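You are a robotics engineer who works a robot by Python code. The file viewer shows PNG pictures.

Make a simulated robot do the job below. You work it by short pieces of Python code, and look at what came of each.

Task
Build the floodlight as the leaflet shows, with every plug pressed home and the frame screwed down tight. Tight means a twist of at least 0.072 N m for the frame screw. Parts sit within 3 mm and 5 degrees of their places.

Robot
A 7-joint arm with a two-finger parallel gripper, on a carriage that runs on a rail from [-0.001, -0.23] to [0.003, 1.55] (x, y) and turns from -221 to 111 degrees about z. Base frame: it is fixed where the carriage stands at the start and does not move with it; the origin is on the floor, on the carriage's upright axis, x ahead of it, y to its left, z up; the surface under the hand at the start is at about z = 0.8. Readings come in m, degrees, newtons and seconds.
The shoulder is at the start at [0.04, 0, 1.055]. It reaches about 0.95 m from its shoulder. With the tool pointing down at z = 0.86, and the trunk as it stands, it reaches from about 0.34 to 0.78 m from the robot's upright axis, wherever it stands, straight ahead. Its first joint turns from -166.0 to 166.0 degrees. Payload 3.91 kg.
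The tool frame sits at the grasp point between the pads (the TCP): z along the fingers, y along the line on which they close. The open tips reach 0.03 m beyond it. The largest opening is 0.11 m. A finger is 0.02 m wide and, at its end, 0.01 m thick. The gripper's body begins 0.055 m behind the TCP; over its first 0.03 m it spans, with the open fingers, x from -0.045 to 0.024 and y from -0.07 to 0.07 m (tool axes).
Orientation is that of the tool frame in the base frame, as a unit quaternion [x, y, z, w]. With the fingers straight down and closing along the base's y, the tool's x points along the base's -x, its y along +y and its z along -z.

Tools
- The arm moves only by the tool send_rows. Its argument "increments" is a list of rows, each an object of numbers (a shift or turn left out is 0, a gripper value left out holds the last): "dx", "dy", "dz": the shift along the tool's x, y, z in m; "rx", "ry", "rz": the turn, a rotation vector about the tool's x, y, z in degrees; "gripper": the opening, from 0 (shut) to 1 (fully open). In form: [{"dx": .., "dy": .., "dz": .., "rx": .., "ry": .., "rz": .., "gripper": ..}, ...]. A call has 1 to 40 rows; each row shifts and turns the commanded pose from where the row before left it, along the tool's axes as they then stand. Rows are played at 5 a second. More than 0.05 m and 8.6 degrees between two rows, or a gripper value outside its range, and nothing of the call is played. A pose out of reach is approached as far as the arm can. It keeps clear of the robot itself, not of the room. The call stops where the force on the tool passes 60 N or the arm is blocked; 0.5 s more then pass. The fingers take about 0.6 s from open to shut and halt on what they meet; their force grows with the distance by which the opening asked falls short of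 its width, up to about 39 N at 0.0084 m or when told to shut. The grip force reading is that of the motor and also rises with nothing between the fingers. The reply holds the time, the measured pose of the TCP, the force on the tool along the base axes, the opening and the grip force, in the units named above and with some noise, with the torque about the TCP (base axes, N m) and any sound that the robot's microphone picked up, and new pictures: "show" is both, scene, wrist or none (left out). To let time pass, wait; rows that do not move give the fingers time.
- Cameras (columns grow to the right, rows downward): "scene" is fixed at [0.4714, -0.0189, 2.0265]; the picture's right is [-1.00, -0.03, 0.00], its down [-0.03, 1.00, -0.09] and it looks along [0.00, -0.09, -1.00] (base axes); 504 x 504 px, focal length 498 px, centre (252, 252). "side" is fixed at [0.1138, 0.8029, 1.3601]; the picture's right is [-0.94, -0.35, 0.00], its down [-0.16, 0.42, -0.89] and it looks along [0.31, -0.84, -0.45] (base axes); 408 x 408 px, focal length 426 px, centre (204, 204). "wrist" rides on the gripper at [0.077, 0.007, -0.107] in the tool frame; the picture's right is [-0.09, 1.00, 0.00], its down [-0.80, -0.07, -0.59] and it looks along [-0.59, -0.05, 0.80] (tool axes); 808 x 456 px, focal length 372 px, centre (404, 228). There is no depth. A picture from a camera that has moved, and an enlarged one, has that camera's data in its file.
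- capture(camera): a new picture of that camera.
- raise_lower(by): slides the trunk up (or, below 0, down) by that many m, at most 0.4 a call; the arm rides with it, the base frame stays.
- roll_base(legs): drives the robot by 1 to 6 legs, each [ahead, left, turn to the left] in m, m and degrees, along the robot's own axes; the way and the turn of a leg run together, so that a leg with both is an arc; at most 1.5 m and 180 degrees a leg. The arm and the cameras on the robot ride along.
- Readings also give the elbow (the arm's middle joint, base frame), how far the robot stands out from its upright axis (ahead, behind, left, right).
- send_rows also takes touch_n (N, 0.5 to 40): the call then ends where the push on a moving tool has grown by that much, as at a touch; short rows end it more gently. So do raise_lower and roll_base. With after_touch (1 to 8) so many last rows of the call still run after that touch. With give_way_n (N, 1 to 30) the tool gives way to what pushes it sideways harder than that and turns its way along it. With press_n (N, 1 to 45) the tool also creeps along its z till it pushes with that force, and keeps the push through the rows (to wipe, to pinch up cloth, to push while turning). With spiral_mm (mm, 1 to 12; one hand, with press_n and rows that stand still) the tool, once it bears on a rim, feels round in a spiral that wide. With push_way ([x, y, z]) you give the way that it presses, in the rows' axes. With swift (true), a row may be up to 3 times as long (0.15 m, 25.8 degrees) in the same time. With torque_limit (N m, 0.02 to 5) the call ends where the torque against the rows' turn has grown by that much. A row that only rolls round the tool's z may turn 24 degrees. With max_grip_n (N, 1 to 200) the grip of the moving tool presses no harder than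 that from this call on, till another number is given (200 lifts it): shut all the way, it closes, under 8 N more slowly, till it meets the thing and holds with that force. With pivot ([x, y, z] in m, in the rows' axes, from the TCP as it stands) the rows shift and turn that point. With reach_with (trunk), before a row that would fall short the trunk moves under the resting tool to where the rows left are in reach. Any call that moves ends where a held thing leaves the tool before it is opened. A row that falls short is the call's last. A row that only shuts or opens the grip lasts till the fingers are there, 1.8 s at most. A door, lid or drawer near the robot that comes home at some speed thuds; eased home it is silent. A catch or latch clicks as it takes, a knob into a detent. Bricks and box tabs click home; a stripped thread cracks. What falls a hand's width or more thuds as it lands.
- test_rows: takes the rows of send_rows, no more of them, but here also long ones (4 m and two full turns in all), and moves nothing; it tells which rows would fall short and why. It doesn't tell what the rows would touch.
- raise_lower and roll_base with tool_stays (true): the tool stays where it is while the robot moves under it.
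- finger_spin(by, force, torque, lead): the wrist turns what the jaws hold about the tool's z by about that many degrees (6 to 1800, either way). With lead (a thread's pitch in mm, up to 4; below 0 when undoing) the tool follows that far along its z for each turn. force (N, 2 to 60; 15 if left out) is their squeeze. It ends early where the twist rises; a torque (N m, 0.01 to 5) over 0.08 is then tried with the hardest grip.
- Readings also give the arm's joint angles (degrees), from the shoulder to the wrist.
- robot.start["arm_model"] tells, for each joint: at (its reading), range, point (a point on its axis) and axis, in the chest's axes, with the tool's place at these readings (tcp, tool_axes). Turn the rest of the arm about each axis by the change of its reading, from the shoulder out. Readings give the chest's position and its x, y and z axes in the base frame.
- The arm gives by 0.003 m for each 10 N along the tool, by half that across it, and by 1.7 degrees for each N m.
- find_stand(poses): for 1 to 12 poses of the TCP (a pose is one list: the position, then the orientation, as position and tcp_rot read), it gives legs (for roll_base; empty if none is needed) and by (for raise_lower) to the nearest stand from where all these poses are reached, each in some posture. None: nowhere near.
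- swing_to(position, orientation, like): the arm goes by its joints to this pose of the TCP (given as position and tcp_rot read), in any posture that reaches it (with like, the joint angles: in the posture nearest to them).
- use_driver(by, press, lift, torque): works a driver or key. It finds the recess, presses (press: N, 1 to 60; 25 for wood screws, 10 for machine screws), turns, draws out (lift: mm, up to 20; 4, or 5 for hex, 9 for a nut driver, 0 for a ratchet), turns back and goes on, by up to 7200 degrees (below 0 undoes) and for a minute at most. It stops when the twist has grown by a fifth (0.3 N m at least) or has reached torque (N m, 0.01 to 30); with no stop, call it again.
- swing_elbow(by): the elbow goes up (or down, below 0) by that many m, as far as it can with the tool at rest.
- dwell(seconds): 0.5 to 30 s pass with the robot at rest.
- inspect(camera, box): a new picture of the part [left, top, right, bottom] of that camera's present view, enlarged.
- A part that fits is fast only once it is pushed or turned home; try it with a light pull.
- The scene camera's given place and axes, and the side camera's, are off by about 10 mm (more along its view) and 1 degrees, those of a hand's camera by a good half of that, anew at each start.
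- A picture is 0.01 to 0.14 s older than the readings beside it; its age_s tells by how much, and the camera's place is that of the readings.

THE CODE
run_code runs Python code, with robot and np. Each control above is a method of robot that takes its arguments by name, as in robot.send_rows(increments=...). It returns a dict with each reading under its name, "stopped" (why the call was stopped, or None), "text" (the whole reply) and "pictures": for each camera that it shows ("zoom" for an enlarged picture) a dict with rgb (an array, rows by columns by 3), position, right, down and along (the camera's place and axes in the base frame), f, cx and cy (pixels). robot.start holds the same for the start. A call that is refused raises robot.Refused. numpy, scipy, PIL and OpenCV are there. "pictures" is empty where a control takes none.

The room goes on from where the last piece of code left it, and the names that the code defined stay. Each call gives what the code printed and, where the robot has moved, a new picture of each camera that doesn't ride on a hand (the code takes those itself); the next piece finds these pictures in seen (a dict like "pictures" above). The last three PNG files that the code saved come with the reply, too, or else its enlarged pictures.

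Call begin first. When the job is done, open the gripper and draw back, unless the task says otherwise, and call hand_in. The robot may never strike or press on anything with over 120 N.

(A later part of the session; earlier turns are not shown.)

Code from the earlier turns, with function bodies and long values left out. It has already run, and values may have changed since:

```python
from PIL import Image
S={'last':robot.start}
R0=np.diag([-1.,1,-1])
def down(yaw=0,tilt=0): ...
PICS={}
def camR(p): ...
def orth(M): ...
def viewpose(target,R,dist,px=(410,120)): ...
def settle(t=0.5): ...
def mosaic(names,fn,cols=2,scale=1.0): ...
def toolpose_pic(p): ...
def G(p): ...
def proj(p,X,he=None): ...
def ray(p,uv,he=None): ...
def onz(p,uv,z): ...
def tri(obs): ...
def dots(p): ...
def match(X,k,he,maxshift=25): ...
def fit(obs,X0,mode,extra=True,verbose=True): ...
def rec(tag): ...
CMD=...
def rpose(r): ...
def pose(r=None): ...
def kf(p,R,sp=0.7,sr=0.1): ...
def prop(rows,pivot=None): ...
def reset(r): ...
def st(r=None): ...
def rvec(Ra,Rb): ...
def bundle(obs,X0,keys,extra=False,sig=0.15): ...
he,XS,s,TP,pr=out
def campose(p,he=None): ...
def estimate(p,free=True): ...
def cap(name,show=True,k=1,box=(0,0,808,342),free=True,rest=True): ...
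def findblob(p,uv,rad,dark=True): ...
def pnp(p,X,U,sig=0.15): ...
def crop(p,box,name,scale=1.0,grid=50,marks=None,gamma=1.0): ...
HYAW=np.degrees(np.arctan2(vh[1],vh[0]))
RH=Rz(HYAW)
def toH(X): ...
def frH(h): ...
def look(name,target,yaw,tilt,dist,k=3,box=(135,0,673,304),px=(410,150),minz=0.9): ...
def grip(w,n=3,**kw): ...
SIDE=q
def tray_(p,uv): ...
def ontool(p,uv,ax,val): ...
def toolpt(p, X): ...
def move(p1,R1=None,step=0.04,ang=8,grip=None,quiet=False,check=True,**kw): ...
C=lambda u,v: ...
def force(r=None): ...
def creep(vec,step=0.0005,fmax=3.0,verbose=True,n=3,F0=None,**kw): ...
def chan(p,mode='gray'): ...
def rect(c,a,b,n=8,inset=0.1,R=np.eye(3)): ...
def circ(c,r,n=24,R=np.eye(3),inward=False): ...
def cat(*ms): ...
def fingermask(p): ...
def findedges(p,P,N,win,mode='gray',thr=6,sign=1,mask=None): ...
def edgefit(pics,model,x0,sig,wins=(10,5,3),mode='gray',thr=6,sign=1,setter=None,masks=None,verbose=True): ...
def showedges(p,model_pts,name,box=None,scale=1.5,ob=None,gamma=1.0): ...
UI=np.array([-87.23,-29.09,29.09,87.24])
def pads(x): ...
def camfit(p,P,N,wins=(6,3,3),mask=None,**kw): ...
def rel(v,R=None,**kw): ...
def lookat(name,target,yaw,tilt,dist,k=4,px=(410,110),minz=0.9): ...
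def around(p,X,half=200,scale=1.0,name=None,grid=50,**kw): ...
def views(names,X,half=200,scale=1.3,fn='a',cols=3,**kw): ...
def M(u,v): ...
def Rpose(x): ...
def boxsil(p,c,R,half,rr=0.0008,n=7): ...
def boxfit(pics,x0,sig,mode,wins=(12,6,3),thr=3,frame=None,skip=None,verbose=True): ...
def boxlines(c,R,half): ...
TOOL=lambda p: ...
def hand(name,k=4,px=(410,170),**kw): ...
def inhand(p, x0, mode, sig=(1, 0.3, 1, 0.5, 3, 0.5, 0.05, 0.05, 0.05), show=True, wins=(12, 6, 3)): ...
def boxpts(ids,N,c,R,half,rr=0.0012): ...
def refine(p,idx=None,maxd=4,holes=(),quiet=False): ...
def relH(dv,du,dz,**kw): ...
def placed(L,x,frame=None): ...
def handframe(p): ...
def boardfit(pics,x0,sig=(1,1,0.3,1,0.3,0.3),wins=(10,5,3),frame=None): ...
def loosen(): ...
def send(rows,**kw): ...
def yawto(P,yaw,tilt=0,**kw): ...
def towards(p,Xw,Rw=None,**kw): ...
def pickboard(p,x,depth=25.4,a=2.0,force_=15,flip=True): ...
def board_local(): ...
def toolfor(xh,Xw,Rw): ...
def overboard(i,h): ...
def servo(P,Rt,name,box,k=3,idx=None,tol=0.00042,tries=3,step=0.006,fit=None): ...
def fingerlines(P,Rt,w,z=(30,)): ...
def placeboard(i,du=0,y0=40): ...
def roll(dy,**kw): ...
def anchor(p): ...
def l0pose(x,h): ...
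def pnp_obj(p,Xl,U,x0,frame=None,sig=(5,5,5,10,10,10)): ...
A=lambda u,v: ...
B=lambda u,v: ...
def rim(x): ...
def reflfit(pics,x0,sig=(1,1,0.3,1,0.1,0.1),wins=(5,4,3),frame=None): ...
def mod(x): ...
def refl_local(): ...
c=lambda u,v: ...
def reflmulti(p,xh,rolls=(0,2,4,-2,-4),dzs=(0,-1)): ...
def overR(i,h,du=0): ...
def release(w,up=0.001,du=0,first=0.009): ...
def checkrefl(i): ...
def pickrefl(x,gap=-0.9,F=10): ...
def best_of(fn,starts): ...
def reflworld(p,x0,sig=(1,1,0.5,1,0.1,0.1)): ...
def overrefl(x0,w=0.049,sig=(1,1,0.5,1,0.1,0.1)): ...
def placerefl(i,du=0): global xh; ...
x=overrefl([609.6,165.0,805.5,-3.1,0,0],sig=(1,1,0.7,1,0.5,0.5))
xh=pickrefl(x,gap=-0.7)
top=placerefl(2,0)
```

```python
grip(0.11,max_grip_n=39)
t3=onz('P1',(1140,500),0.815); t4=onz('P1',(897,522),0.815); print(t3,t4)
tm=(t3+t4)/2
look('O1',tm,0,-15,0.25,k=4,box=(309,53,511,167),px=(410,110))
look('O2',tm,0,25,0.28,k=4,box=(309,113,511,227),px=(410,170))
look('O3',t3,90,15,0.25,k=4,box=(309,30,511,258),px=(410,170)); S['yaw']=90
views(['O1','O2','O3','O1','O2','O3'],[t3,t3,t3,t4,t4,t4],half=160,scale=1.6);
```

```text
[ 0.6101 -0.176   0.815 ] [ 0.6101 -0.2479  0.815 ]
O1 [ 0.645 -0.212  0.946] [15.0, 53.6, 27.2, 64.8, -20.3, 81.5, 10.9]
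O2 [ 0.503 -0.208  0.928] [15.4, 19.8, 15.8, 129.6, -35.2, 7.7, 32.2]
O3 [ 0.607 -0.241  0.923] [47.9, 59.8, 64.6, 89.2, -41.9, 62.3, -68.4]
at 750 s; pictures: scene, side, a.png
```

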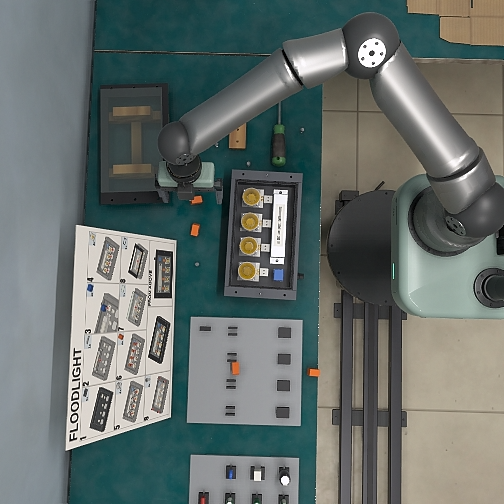

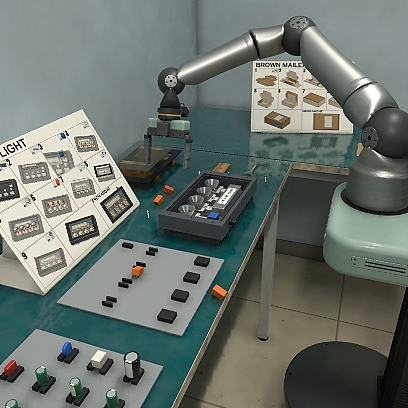

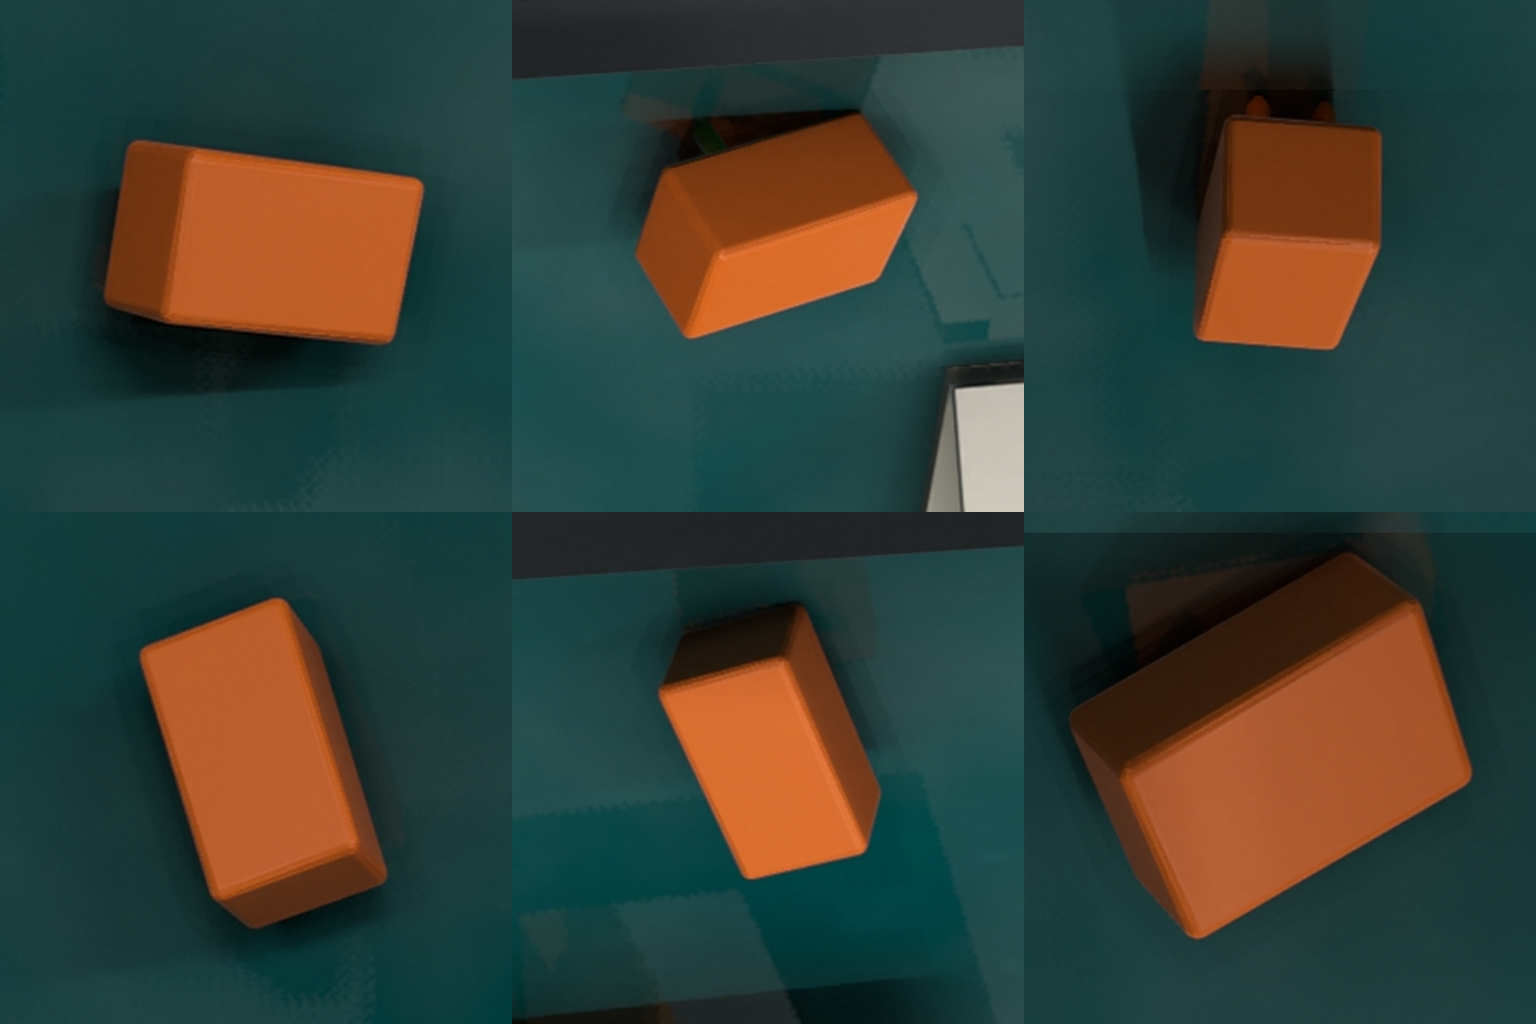

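```python
for o in ([M(190,148),M(720,256),M(1382,243)],[M(425,181),M(917,195),M(1338,351)],[M(393,347),M(878,280),M(1193,341)],[M(160,319),M(688,341),M(1226,236)],[M(130,139),M(666,168),M(1383,128)],[M(103,301),M(636,257),M(1226,115)],[M(703,120),M(1326,101)]):
    X,res=tri(o); print(np.round(X*1000,1),res)
x3=boxfit(['O1','O2','O3'],[609,-179,811,80,21,0,26,15.5,14],[2,2,2,3,3,1,1,1,1],'orange',wins=(20,12,6,3),thr=5)
x4=boxfit(['O1','O2','O3'],[612,-247,811,192,21,0,26,15.5,14],[2,2,2,3,3,1,1,1,1],'orange',wins=(20,12,6,3),thr=5)
BX=lambda x:boxlines(x[:3]/1000,Rpose(x),x[6:9]/2000)
MZ=S['mz']
views(['O1','O2','O3','O1','O2','O3'],[t3,t3,t3,t4,t4,t4],half=160,scale=1.6,marks=BX(x3)+BX(x4));
```

```text
[ 599.5 -182.8  822.2] [0.31 0.39 0.35]
[ 604.9 -158.9  812.3] [0.19 0.21 0.25]
[ 620.6 -162.1  812. ] [0.19 0.12 0.28]
[ 614.7 -186.2  822.5] [0.38 0.35 0.22]
[ 598.4 -187.5  810.3] [0.29 0.23 0.27]
[ 613.8 -191.   810.3] [0.5  0.31 0.44]
[ 604.3 -182.2  798.8] [0.24 0.24]
boxfit n 112 inl 98 med 0.24 x [ 609.23 -174.94  811.4    78.44   23.24    1.     27.18   15.55   13.86]
boxfit n 106 inl 103 med 0.2 x [ 610.83 -247.47  810.83  193.51   22.84    0.05   27.12   16.06   14.24]
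at 750 s; pictures: a.png
```

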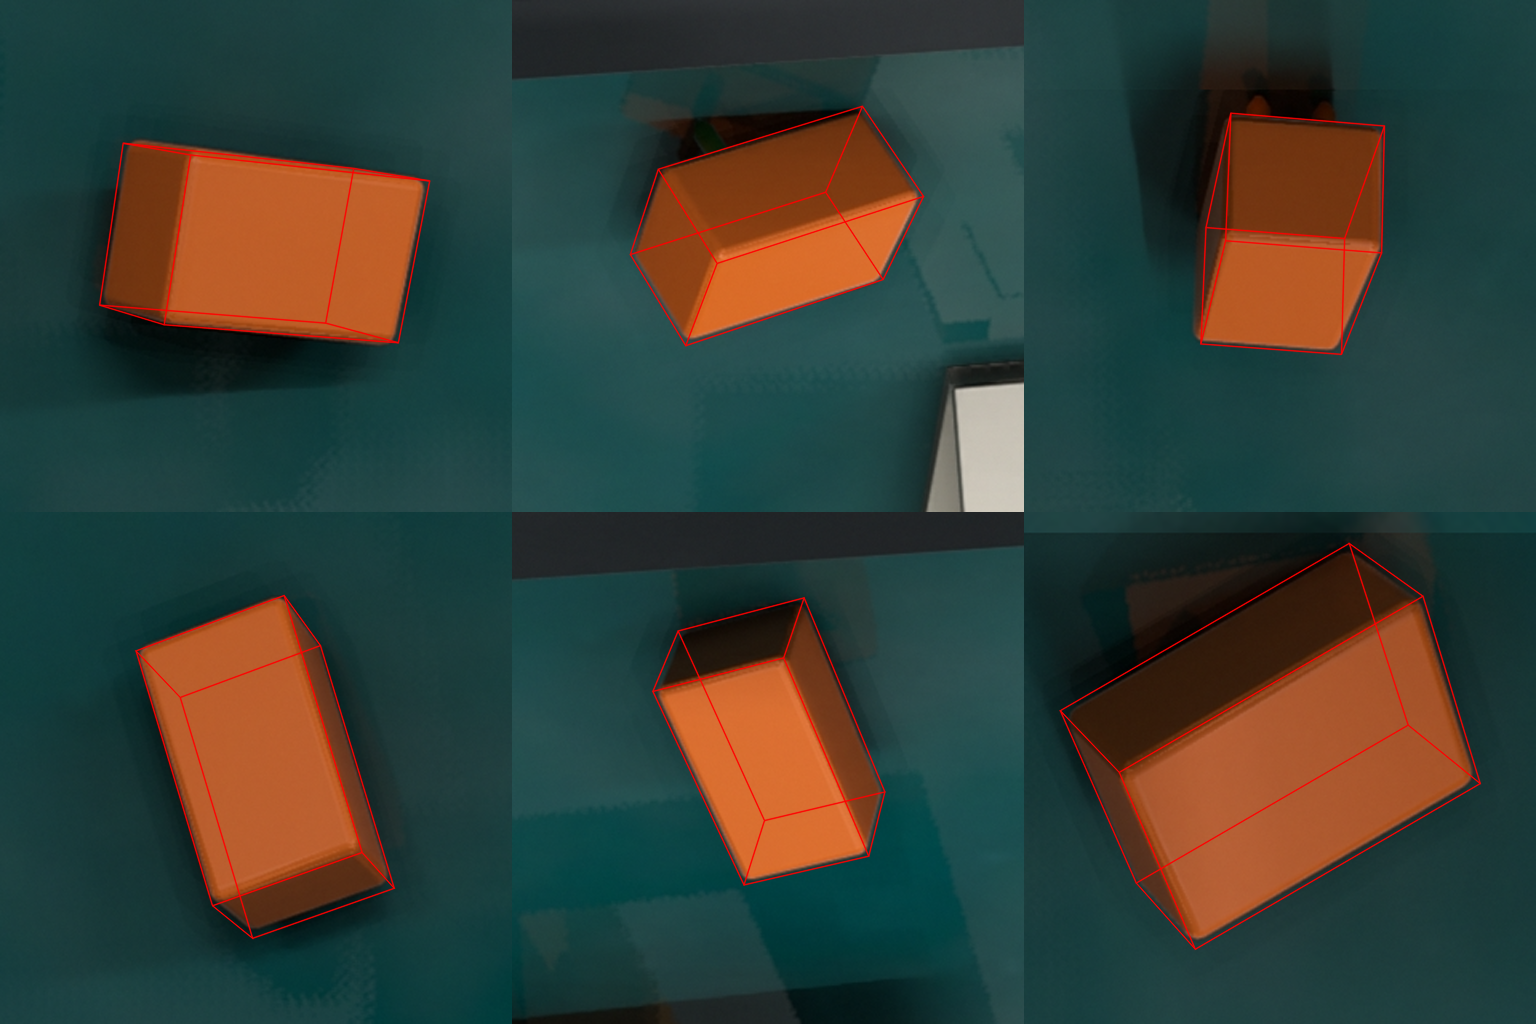

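```python
OS=[27.1,16.0,14.1]
def plugtool(x,h=0):
    Rb=Rpose(x); return x[:3]/1000+Rb@np.array([-2,0,26+h])/1000,Rb@R0
def hand_clear(P,Rt):
    pts=np.array([[a,b,c] for a in(-45,24) for b in(-70,70) for c in(-55,-85)]+[[a,b,c] for a in(60,105) for b in(-15,30) for c in(-85,-130)])/1000
    return np.round((P+pts@Rt.T)*1000)
def overplug(x0,w=0.028,h=22):
    x0=np.array(x0,float); x0[4:6]=[22.9,0] if x0[4]>20 else [x0[4],0]; x0[6:]=OS
    P,Rt=plugtool(x0,70); yawto(P+[0,0,0.03],x0[3],grip=w/0.11,quiet=True); move(P,Rt,quiet=True)
    P,Rt=plugtool(x0,h); move(P,Rt,step=0.012,quiet=True); st(grip(w,n=2))
    p=hand('Og0',k=4,px=(410,150))
    x=boxfit([p],x0,[1,1,0.3,1.5,0.2,0.1,.05,.05,.05],'orange',wins=(20,10,5,3),thr=5)
    views([p],x[:3]/1000,half=240,scale=1.4,marks=BX(x),gamma=0.8); return x
print(hand_clear(*plugtool(x3)))
x=overplug(x3); print(S['last']['joint angles'],S['last']['elbow'])
```

```text
[[ 693. -120.  868.]
 [ 696. -108.  895.]
 [ 556.  -91.  870.]
 [ 559.  -79.  898.]
 [ 681. -182.  895.]
 [ 684. -170.  923.]
 [ 544. -153.  897.]
 [ 547. -141.  925.]
 [ 623. -191.  938.]
 [ 627. -174.  979.]
 [ 579. -182.  938.]
 [ 583. -165.  980.]
 [ 615. -232.  955.]
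 [ 619. -215.  997.]
 [ 571. -223.  956.]
 [ 575. -205.  997.]]
t 754.7 p [ 0.6144 -0.1574  0.8559] d_cmd [ 1.7  1.  -0.5] ypr [78.3 22.7  0. ] F [0.15, 0.11, 0.39] M [-0.03, 0.02, -0.02] w 0.0279 ff 0.0 stop None
boxfit n 42 inl 37 med 0.14 x [ 609.92 -175.85  812.02   77.23   22.89   -0.01   27.11   16.     14.1 ]
[13.8, 58.6, 41.3, 83.5, -58.1, 73.4, -32.1] [0.3708, -0.2545, 1.2291]
at 755 s; pictures: scene, side, a.png
```

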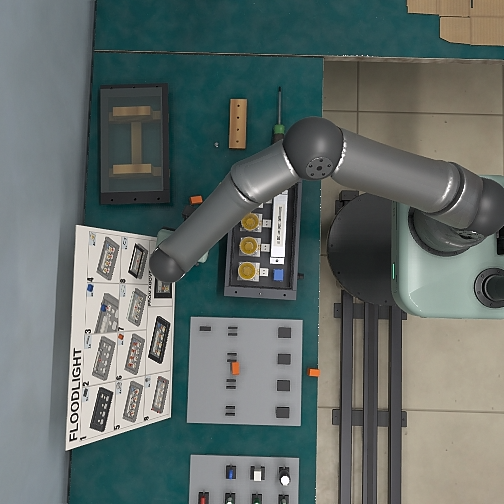

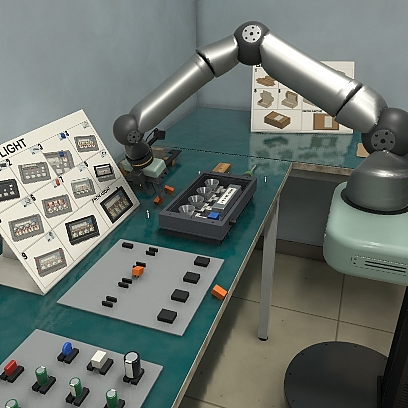

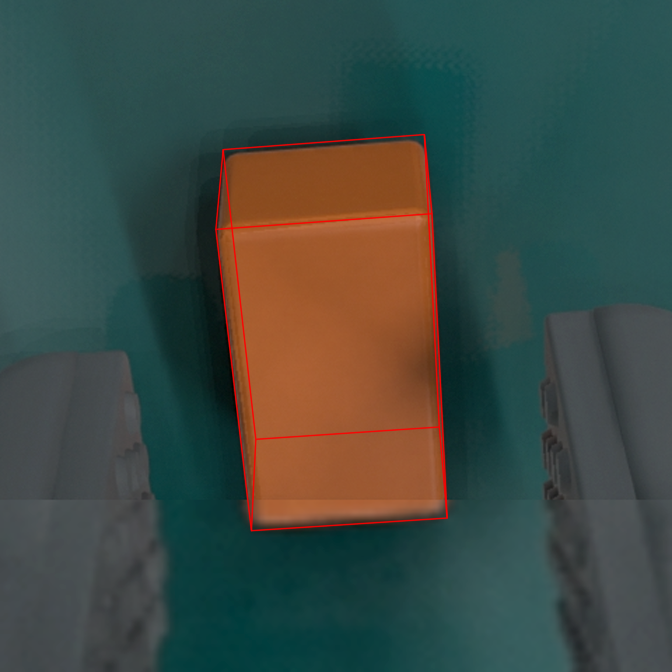

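```python
for k in('lf0','lf1','lf2'): PICS[k]['cam']='wrist'
c_bl=onz('P1',(1245,632),0.8048); print(c_bl)
pts=[c_bl,np.array([0.6532,0.271,0.8048])]
for a,b in (((312,202),(422,199)),((416,284),(527,275)),((319,289),(428,282))):
    X,res=tri([('lf1',a),('lf2',b)]); print(X,res); pts.append(X)
pts=np.array(pts); LC=pts.mean(0); LN=np.linalg.svd(pts-LC)[2][2]; LN*=-np.sign(LN[0]); print(LN,(pts-LC)@LN)
print('clearance',np.round((hand_clear(*plugtool(x))/1000-LC)@LN*1000))
```

```text
[ 0.6564 -0.1493  0.8048]
[ 0.7528 -0.0406  0.9578] [1.35 1.35]
[0.7944 0.0606 1.0374] [2.47 2.47]
[ 0.792  -0.0409  1.0374] [1.24 1.24]
[-0.8587 -0.0081  0.5123] [ 0.001   0.0004 -0.0042  0.      0.0028]
clearance [  2.  14. 119. 131.  28.  40. 146. 157. 100. 118. 137. 156. 117. 135. 155. 172.]
at 755 s; pictures: none, as the robot has not moved
```

```python
p=cap('t',show=True)
for uv in((133,352),(710,319),(66,428),(802,424)): print(np.round(ontool(p,uv,0,0.024),1))
print('now',np.round((hand_clear(*pose())/1000-LC)@LN*1000))
```

```text
[ 24.  -53.8 -56.8]
[ 24.   53.5 -57.3]
[ 24.  -56.6 -71.1]
[ 24.   54.1 -75.5]
now [ 12.  24. 129. 142.  37.  49. 154. 167. 108. 126. 146. 164. 124. 143. 162. 181.]
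at 756 s; pictures: scene, side, t.png
```

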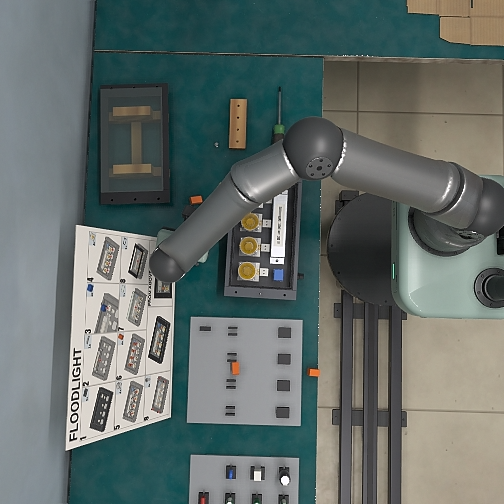

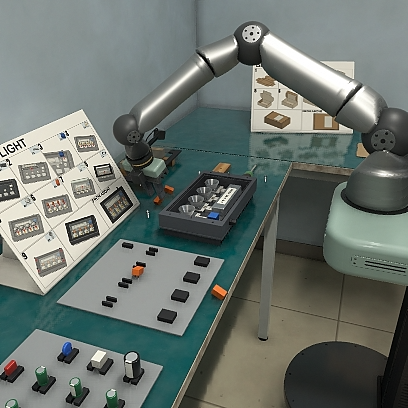

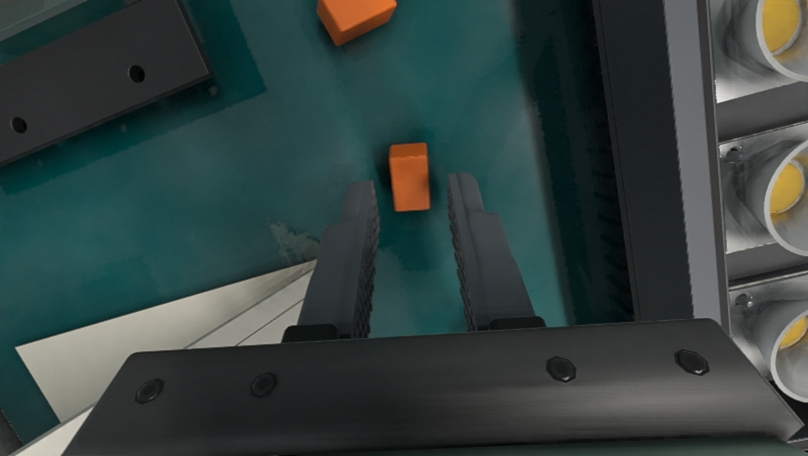

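```python
def pickplug(x,F=39,lift=(0,0,0.04)):
    P,Rt=plugtool(x,16); towards('Og0',P,Rt,step=0.006,quiet=True)
    hit,_=creep(Rt[:,2]*0.016,0.002,2.2,F0=np.zeros(3))
    if hit: raise Exception('touched')
    st(grip(0.021,n=2,max_grip_n=F)); st(grip(0.0,n=6,max_grip_n=F))
    rel([0,0,0.012],step=0.004); rel(lift,step=0.012)
    p=hand('Og1',k=4,px=(410,190))
    xh=boxfit([p],[2,0,-26,0,0,0]+OS,[1,0.3,0.5,0.5,0.5,0.5,.05,.05,.05],'orange',wins=(16,8,4,3),thr=5,frame=handframe)
    o,Rf=handframe(p); c=o+Rf@xh[:3]/1000
    views([p],c,half=220,scale=1.6,marks=boxlines(c,Rf@Rpose(xh),xh[6:]/2000),gamma=0.8); return xh
xh=pickplug(x,lift=(-0.01,0,0.05))
```

```text
cmd [ 611.6 -168.   837.1] read [ 612.6 -166.6  836.3] F [-0.1 -0.  -0. ] M [-0.01, 0.01, 0.01] w 0.0279 
t 764.5 p [ 0.6126 -0.1666  0.8363] d_cmd [ 1.   1.4 -0.8] ypr [77.4 22.8  0.1] F [0.14, -0.11, -0.13] M [0.0, -0.03, 0.05] w 0.021 ff 0.0 stop None
t 766.3 p [ 0.6127 -0.1666  0.8363] d_cmd [ 1.1  1.4 -0.8] ypr [77.4 22.8  0.1] F [-0.07, -0.11, 0.14] M [-0.02, -0.03, 0.0] w 0.0148 ff 38.4 stop None
t 767.6 p [ 0.6119 -0.1676  0.8497] d_cmd [0.3 0.3 0.6] ypr [77.5 22.8  0.2] F [0.2, -0.8, 0.5] M [-0.03, 0.02, -0.01] w 0.0148 ff 38.9 stop None
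t 769.0 p [ 0.6028 -0.1675  0.9   ] d_cmd [1.1 0.4 0.8] ypr [77.5 22.8  0.2] F [-1.1, 0.6, -0.2] M [-0.01, -0.03, 0.02] w 0.0148 ff 39.5 stop None
boxfit n 14 inl 14 med 0.08 x [  2.51  -0.   -26.02  -0.01   0.02  -0.    27.1   16.    14.1 ]
at 769 s; pictures: scene, side, a.png
```

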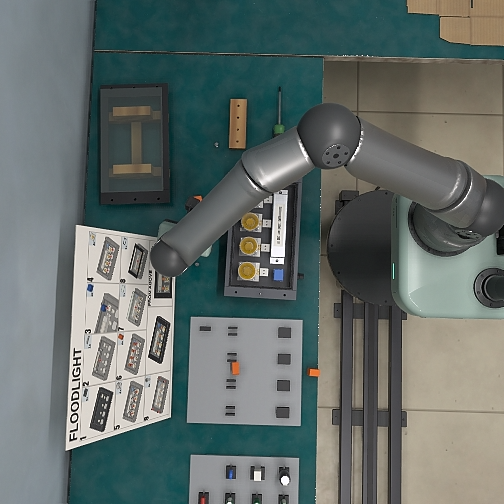

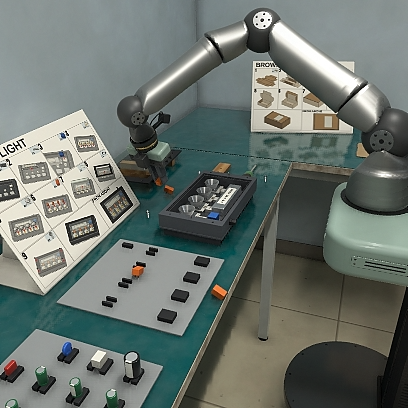

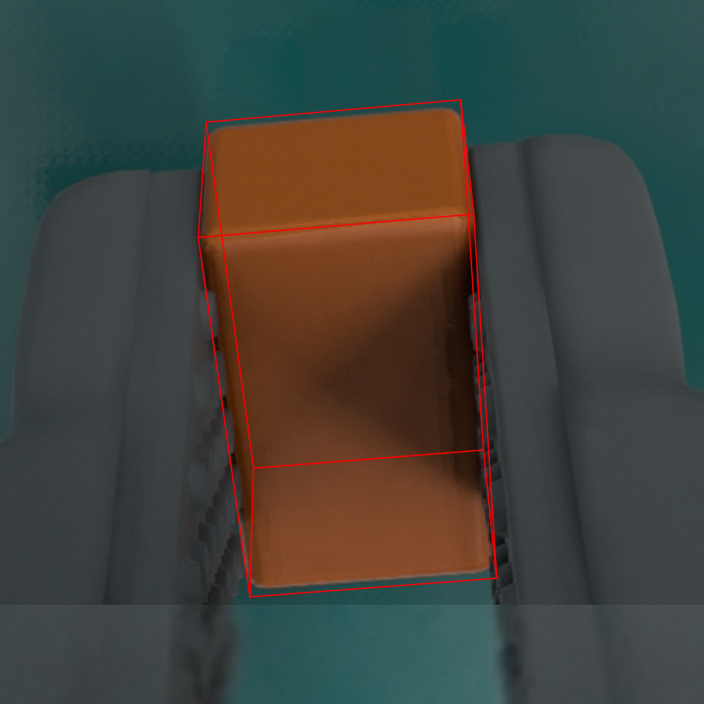

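```python
move([0.55,-0.15,1.0],down(77,0),step=0.025,quiet=True); S['yaw']=77
def showside(name):
    Xp=np.array([0.37,0.22,1.2]); d=Xp-np.array(SIDE['position']); d/=np.linalg.norm(d)
    yt=-d; xt=np.cross(yt,[0,0,-1.]); xt/=np.linalg.norm(xt); zt=np.cross(xt,yt); Rt=np.stack([xt,yt,zt],1)
    yawto([0.45,0.05,1.1],22,step=0.04,quiet=True)
    move(Xp-0.03*zt,Rt,quiet=True); settle()
    u=proj(SIDE,Xp)[0]; z=dict(robot.inspect(camera='side',box=[u[0]-34,u[1]-38,u[0]+34,u[1]+30])['pictures']['zoom']); z['cam']='side'; z['tool']=pose(); PICS[name]=z
    crop(z,(0,0,408,408),'a',2.5,grid=20,gamma=0.7); print(z['f'],np.linalg.norm(Xp-np.array(SIDE['position'])))
showside('Os')
```

```text
2555.8 0.6565385441845741
at 775 s; pictures: scene, side, a.png
```

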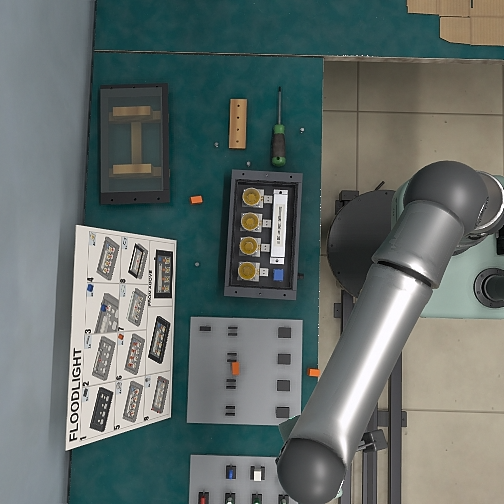

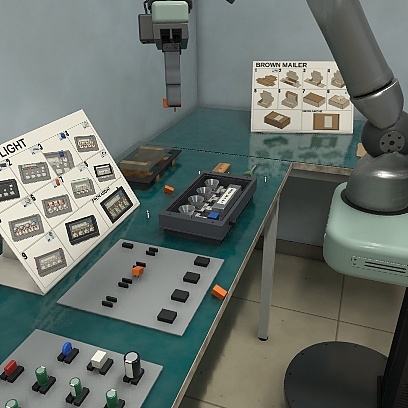

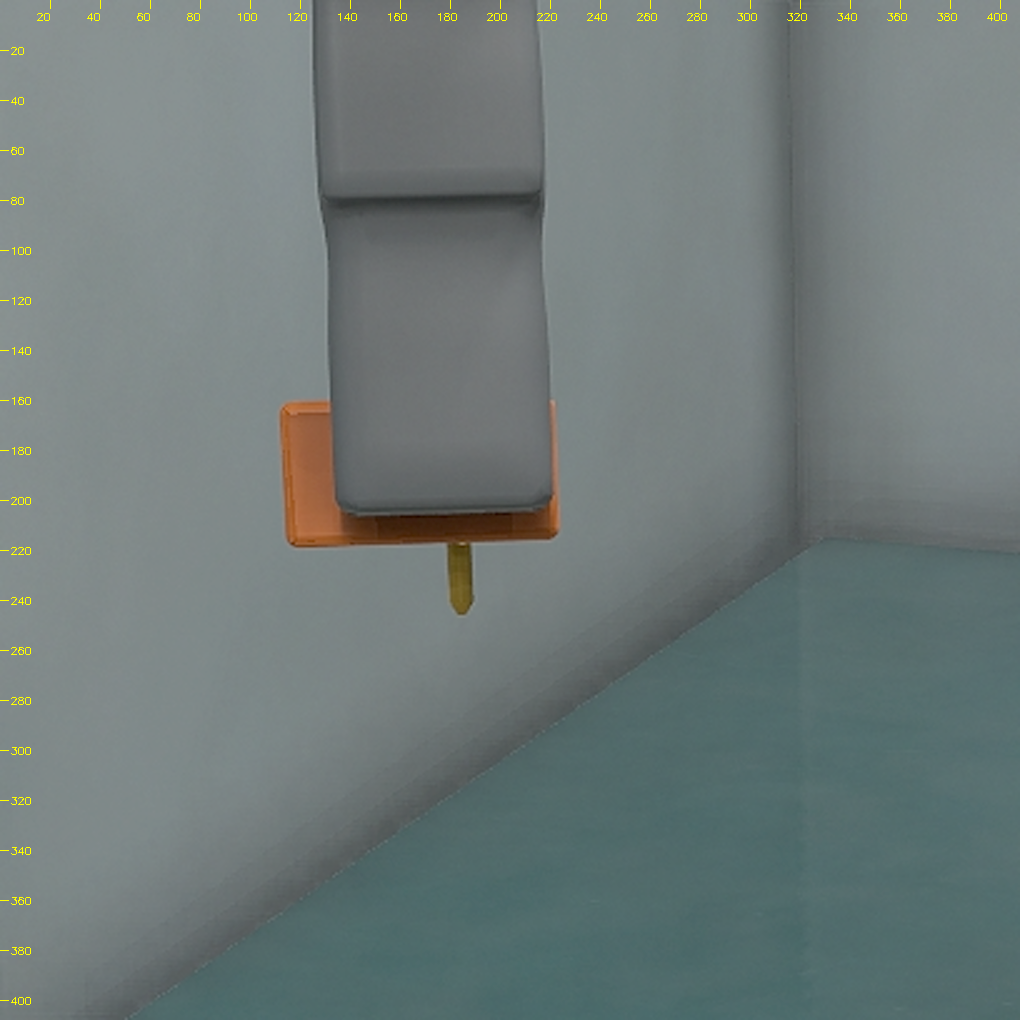

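```python
def overO(i,h):
    # h: height of the body's underside over its seat
    Rf=RH; pin=np.array([xh[0]-3.55,0,xh[2]-7.05])/1000
    return frH([0,UI[i],835.0+h])-Rf@pin,Rf@R0
xh[0]=2.4
move([0.45,0.05,1.08],down(15,0),quiet=True); S['yaw']=15
P,Rt=overO(0,80); yawto(P,HYAW,step=0.03,quiet=True)
P,Rt=overO(0,32); move(P,Rt,step=0.012,quiet=True)
p=cap('Op0',k=3,box=(330,90,800,242),show=False); refine(p,range(8)); S['off']=p['est'][0]-CMD['p']
P,Rt=overO(0,10.5); p=servo(P,Rt,'Op1',(330,110,800,262),idx=range(2,8),tol=0.00045,tries=4)
Image.fromarray(np.vstack([crop(n,(900,250,2400,800),None,marks=[x for x in XS[:8]]) for n in('Op0','Op1')])).save('a.png')
```

```text
pnp n 5 shift [-0.34 -0.47 -0.31] [-0.01  0.01 -0.  ] px 0.06
   at H [  0.8  -87.84 899.75] cmd [  1.14 -87.26 900.07] rot err [0.08 0.   0.09]
pnp n 4 shift [-0.38 -0.58  0.04] [0.01 0.01 0.02] px 0.08
   err H [-0.19  0.04  0.04] off [-0.48 -0.57 -0.17] rot [ 0.07 -0.    0.09]
at 782 s; pictures: scene, side, a.png
```

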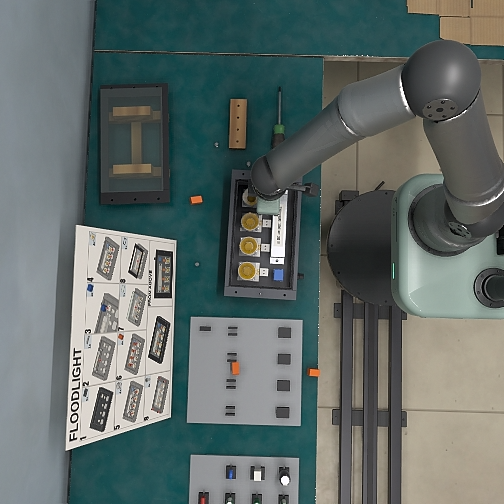

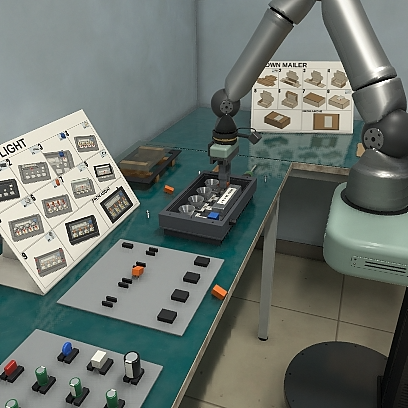

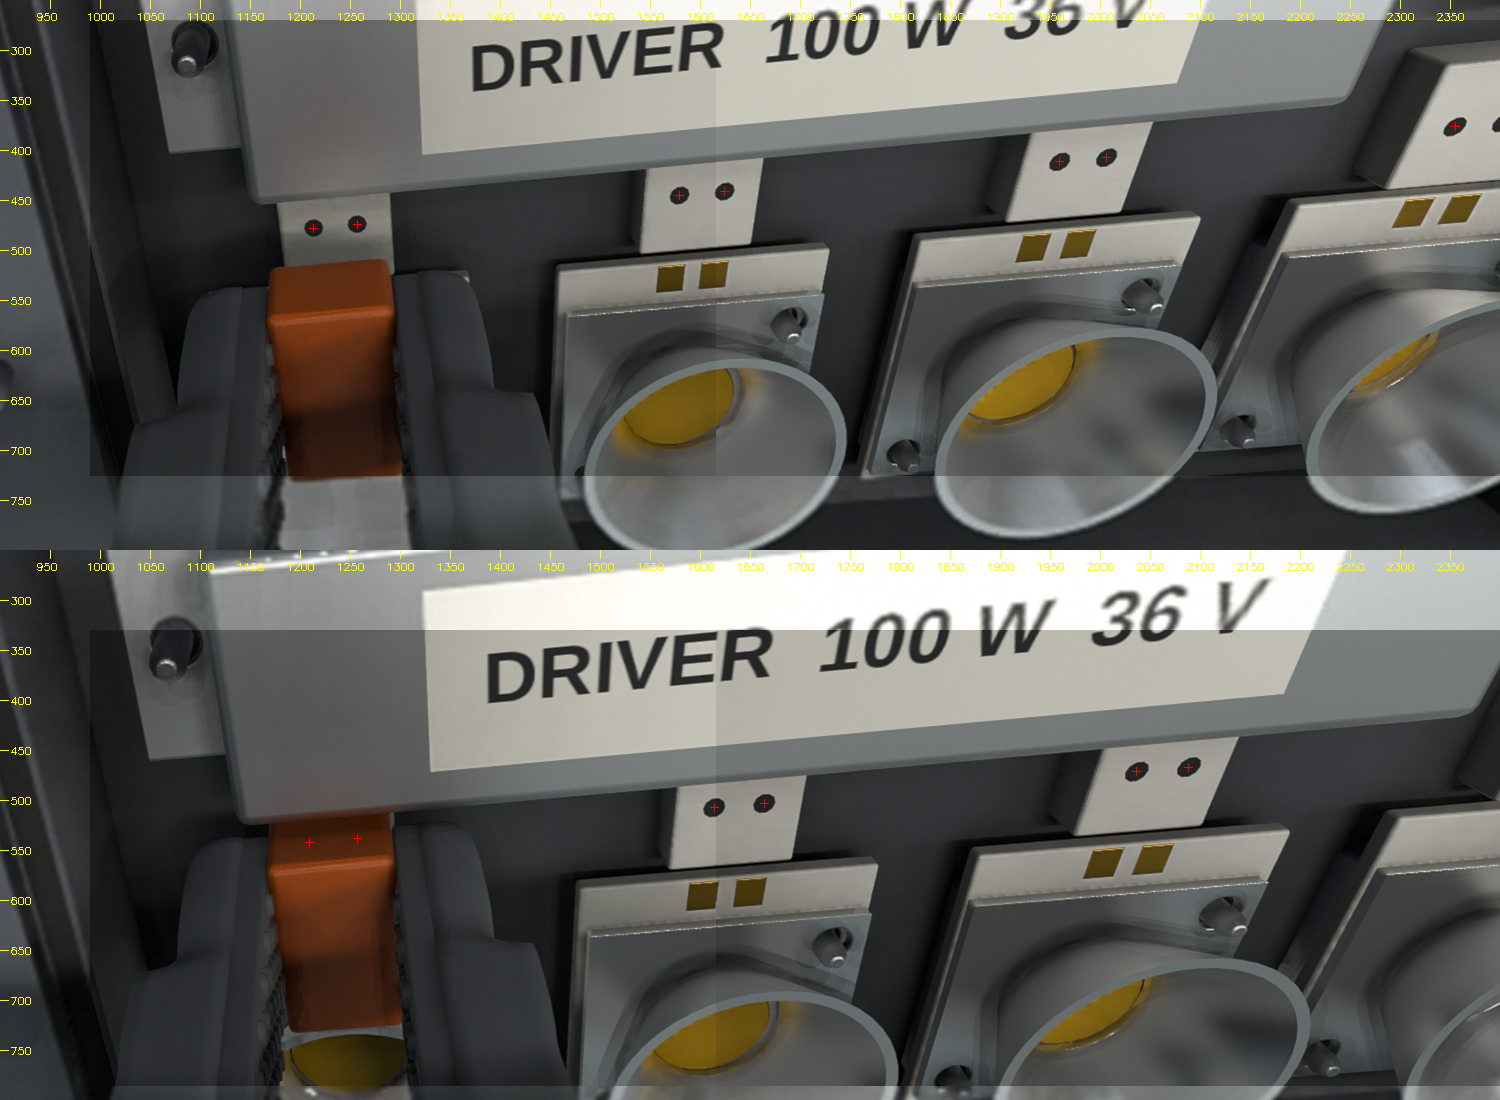

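```python
def seat_h(): return np.array(S['last']['position'])[2]*1000+xh[2]-7.05-835.0
hit,out=creep([0,0,-0.012],0.001,7.0,F0=np.zeros(3)); print('height over seat',seat_h())
```

```text
cmd [ 436.7 -249.5  875.8] read [ 437.6 -249.7  876.6] F [0.  0.4 1.1] M [-0.01, 0.02, 0.01] w 0.0148 
  cmd [ 436.7 -249.5  874.8] read [ 437.6 -249.7  876.1] F [-0.  -0.5  2. ] M [0.02, -0.01, -0.01] w 0.0148 
  cmd [ 436.7 -249.5  873.8] read [ 436.8 -249.5  874.7] F [-0.  -0.   3.5] M [-0.02, 0.03, 0.0] w 0.0148 
  cmd [ 436.7 -249.5  872.8] read [ 436.8 -249.5  874.3] F [ 0.1 -0.   5.2] M [-0.01, 0.01, -0.04] w 0.0148 
  cmd [ 436.7 -249.5  871.8] read [ 436.8 -249.5  874.2] F [-0.4 -0.4  6.2] M [0.04, 0.01, 0.05] w 0.0148 
  cmd [ 436.7 -249.5  870.8] read [ 437.  -249.6  873.3] F [-0.5  0.   6.6] M [-0.03, 0.02, 0.03] w 0.0148 
  cmd [ 436.7 -249.5  869.8] read [ 436.4 -250.3  872.3] F [-0.1 -0.1  8.6] M [0.04, 0.02, 0.02] w 0.0148 
height over seat 4.229147657535918
at 790 s; pictures: scene, side
```

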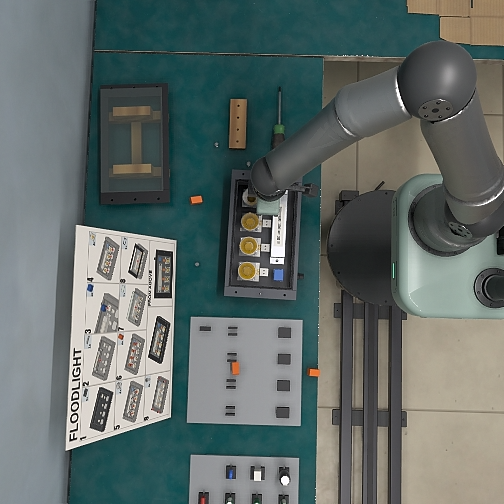

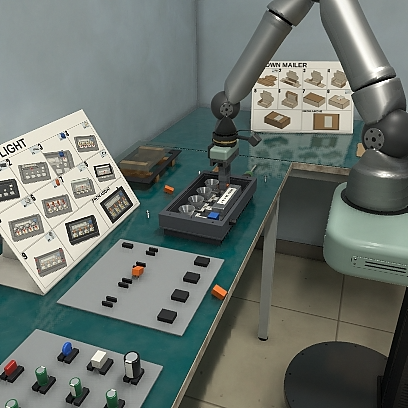

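```python
hit,out=creep([0,0,-0.012],0.001,20.0,F0=np.zeros(3)); print('height over seat',seat_h())
p=hand('Op2',k=4,px=(410,185),free=False)
mosaic([crop('Og1',(1400,550,1900,1000),None,1.3),crop('Op2',(1400,550,1900,1000),None,1.3)],'a.png')
```

```text
cmd [ 436.7 -249.5  868.8] read [ 436.4 -248.1  872.8] F [-0.1  0.2 10. ] M [0.0, 0.01, -0.01] w 0.0148 
  cmd [ 436.7 -249.5  867.8] read [ 436.5 -248.5  870.3] F [-0.4 -0.2  7.9] M [0.01, 0.01, 0.0] w 0.0148 
   heard snap
  cmd [ 436.7 -249.5  866.8] read [ 436.3 -249.3  868.8] F [-0.3  0.4  8.3] M [-0.04, 0.03, 0.0] w 0.0148 ['heard: snap']
  cmd [ 436.7 -249.5  865.8] read [ 436.3 -249.3  868.4] F [-0.8  0.2 10.7] M [-0.01, 0.06, -0.03] w 0.0148 
  cmd [ 436.7 -249.5  864.8] read [ 436.3 -249.3  868.4] F [-1.  -0.3 11.9] M [0.01, 0.03, -0.02] w 0.0148 
  cmd [ 436.7 -249.5  863.8] read [ 436.3 -249.3  868.4] F [-0.8 -0.2 13.8] M [-0.01, 0.02, 0.04] w 0.0148 
  cmd [ 436.7 -249.5  862.8] read [ 436.3 -249.2  868.4] F [-1.4 -0.  17.1] M [-0.01, 0.05, 0.01] w 0.0148 
  cmd [ 436.7 -249.5  861.8] read [ 436.3 -249.2  868.3] F [-1.6 -0.6 19.9] M [-0.02, 0.09, 0.01] w 0.0148 
  cmd [ 436.7 -249.5  860.8] read [ 436.3 -249.2  868.3] F [-1.8 -0.  22.4] M [-0.02, 0.07, -0.02] w 0.0148 
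height over seat 0.22914765753591837
at 799 s; pictures: scene, side, a.png
```

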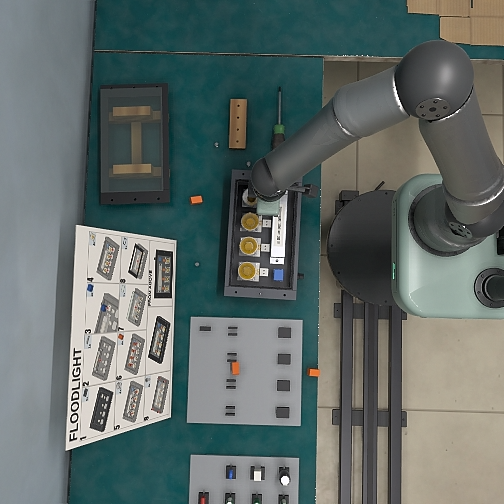

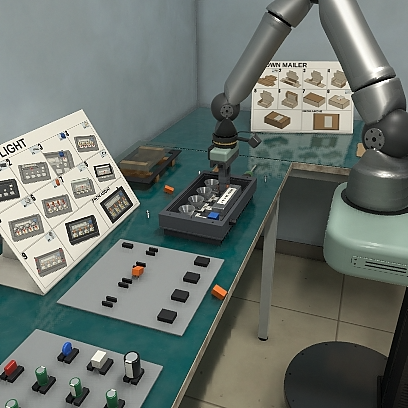

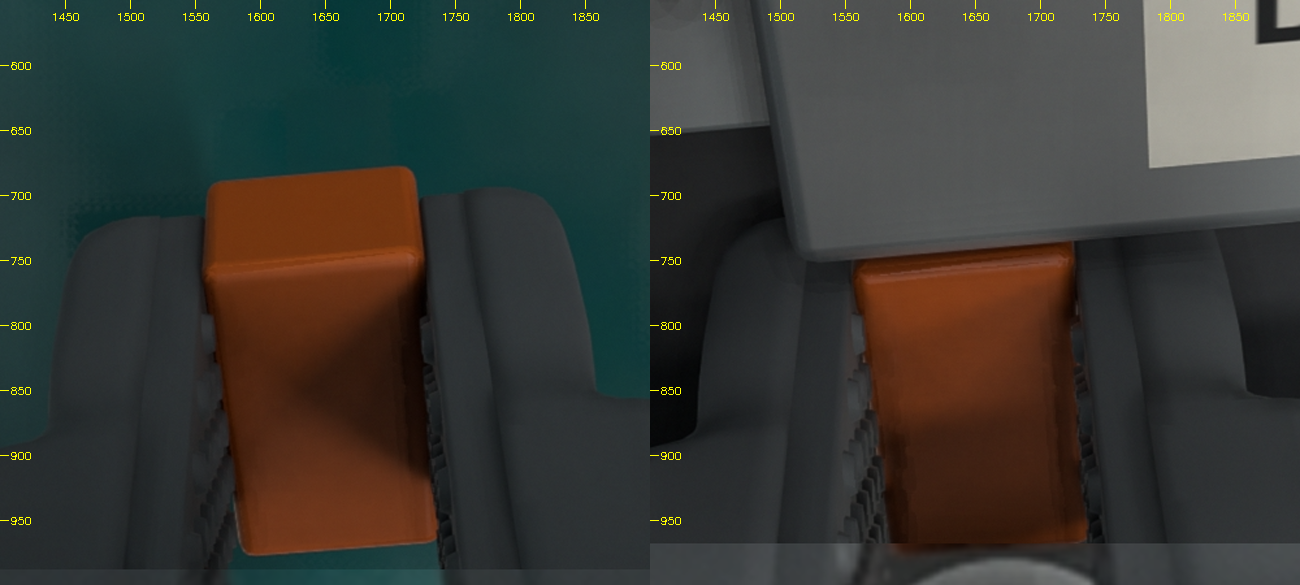

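```python
def unplug_hand(w=0.024):
    # unload, light pull, then let go
    for i in range(14):
        t=CMD['R'].T@[0,0,0.001]; r=send([dict(dx=t[0],dy=t[1],dz=t[2])]+[{'dx':0}]*3); Fz=force(r)[2]
        if Fz<-1.5: break
    print('pull',Fz,'height over seat',seat_h())
    rel([0,0,-0.001],quiet=True); st(grip(w,n=4)); loosen()
    hit,_=creep([0,0,0.021],0.003,3.0,F0=np.zeros(3))
    if hit: raise Exception('caught')
    rel([0,0,0.025],step=0.008,quiet=True); rel([0,0,0.04],step=0.02,quiet=True)
unplug_hand()
p=cap('t',k=2,box=(300,0,704,228),show=False); refine(p,range(8)); anchor(p); crop(p,(500,0,1500,500),'a')
def hand_clear(P,Rt):
    pts=np.array([[a,b,c] for a in(-45,24) for b in(-56,56) for c in(-55,-85)]+[[a,b,c] for a in(60,105) for b in(-15,30) for c in(-85,-130)])/1000
    W=P+pts@Rt.T; return np.c_[np.round(W*1000),np.round(toH(W)[:,:2]),np.round((W-LC)@LN*1000)]
print(hand_clear(*plugtool(x4)))
print(S['txt'].split('\n')[9])
```

```text
pull -3.5 height over seat 0.3291476575359411
t 809.0 p [ 0.4363 -0.2493  0.8684] d_cmd [-0.2  0.1 -0.2] ypr [-1.9 -0.1  0.1] F [-0.01, 0.21, -0.05] M [-0.02, -0.01, -0.02] w 0.0238 ff 0.0 stop None
  cmd [ 436.3 -249.5  889.2] read [ 437.  -249.9  889.9] F [-0.3 -0.  -0.1] M [-0.01, -0.01, -0.02] w 0.0238 
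pnp n 6 shift [-0.14 -0.67 -0.01] [0.01 0.01 0.01] px 0.28
   at H [  0.08 -86.57 954.1 ] cmd [  0.31 -85.99 954.19] rot err [ 0.03 -0.01  0.05]
[[ 529. -210.  869.   92.  -43.  144.]
 [ 517. -212.  896.   81.  -46.  168.]
 [ 555. -318.  869.  122. -151.  122.]
 [ 543. -321.  896.  111. -154.  146.]
 [ 590. -195.  896.  153.  -26.  104.]
 [ 579. -197.  923.  142.  -29.  128.]
 [ 617. -304.  896.  183. -134.   83.]
 [ 605. -306.  923.  172. -137.  107.]
 [ 621. -230.  937.  185.  -60.  100.]
 [ 604. -234.  979.  168.  -65.  136.]
 [ 631. -273.  937.  197. -103.   91.]
 [ 614. -277.  979.  180. -108.  127.]
 [ 661. -220.  955.  225.  -49.   74.]
 [ 644. -224.  996.  208.  -53.  110.]
 [ 672. -264.  955.  237.  -92.   66.]
 [ 655. -268.  996.  220.  -97.  101.]]
joints allow a turn about the tool's z of: [180.0, -230.0]
at 818 s; pictures: scene, side, a.png
```

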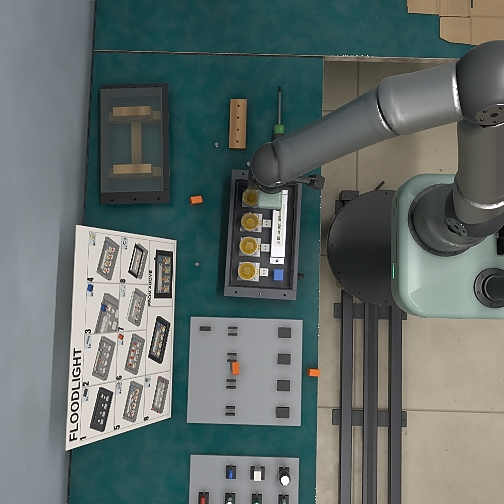

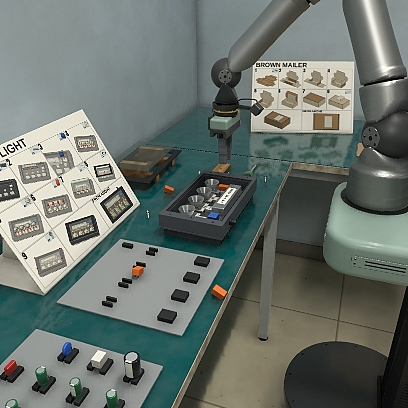

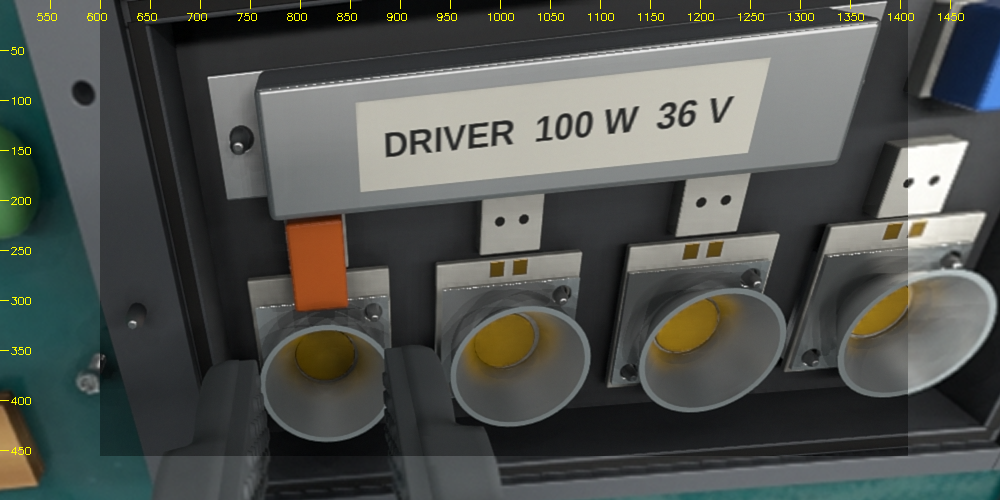

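```python
x=overplug(x4); print(S['last']['joint angles'],S['last']['elbow'])
```

```text
t 827.5 p [ 0.5944 -0.2523  0.8561] d_cmd [-0.1 -0.9  0.2] ypr [-166.6   22.8    0.4] F [0.18, 0.01, 0.02] M [0.03, 0.04, 0.0] w 0.0279 ff 0.0 stop None
boxfit n 42 inl 39 med 0.14 x [ 610.33 -247.78  812.26  193.54   22.9    -0.01   27.1    16.02   14.1 ]
[55.5, 63.4, 66.5, 110.8, -88.4, 42.3, -137.4] [0.2642, -0.4661, 1.2094]
at 828 s; pictures: scene, side, a.png
```

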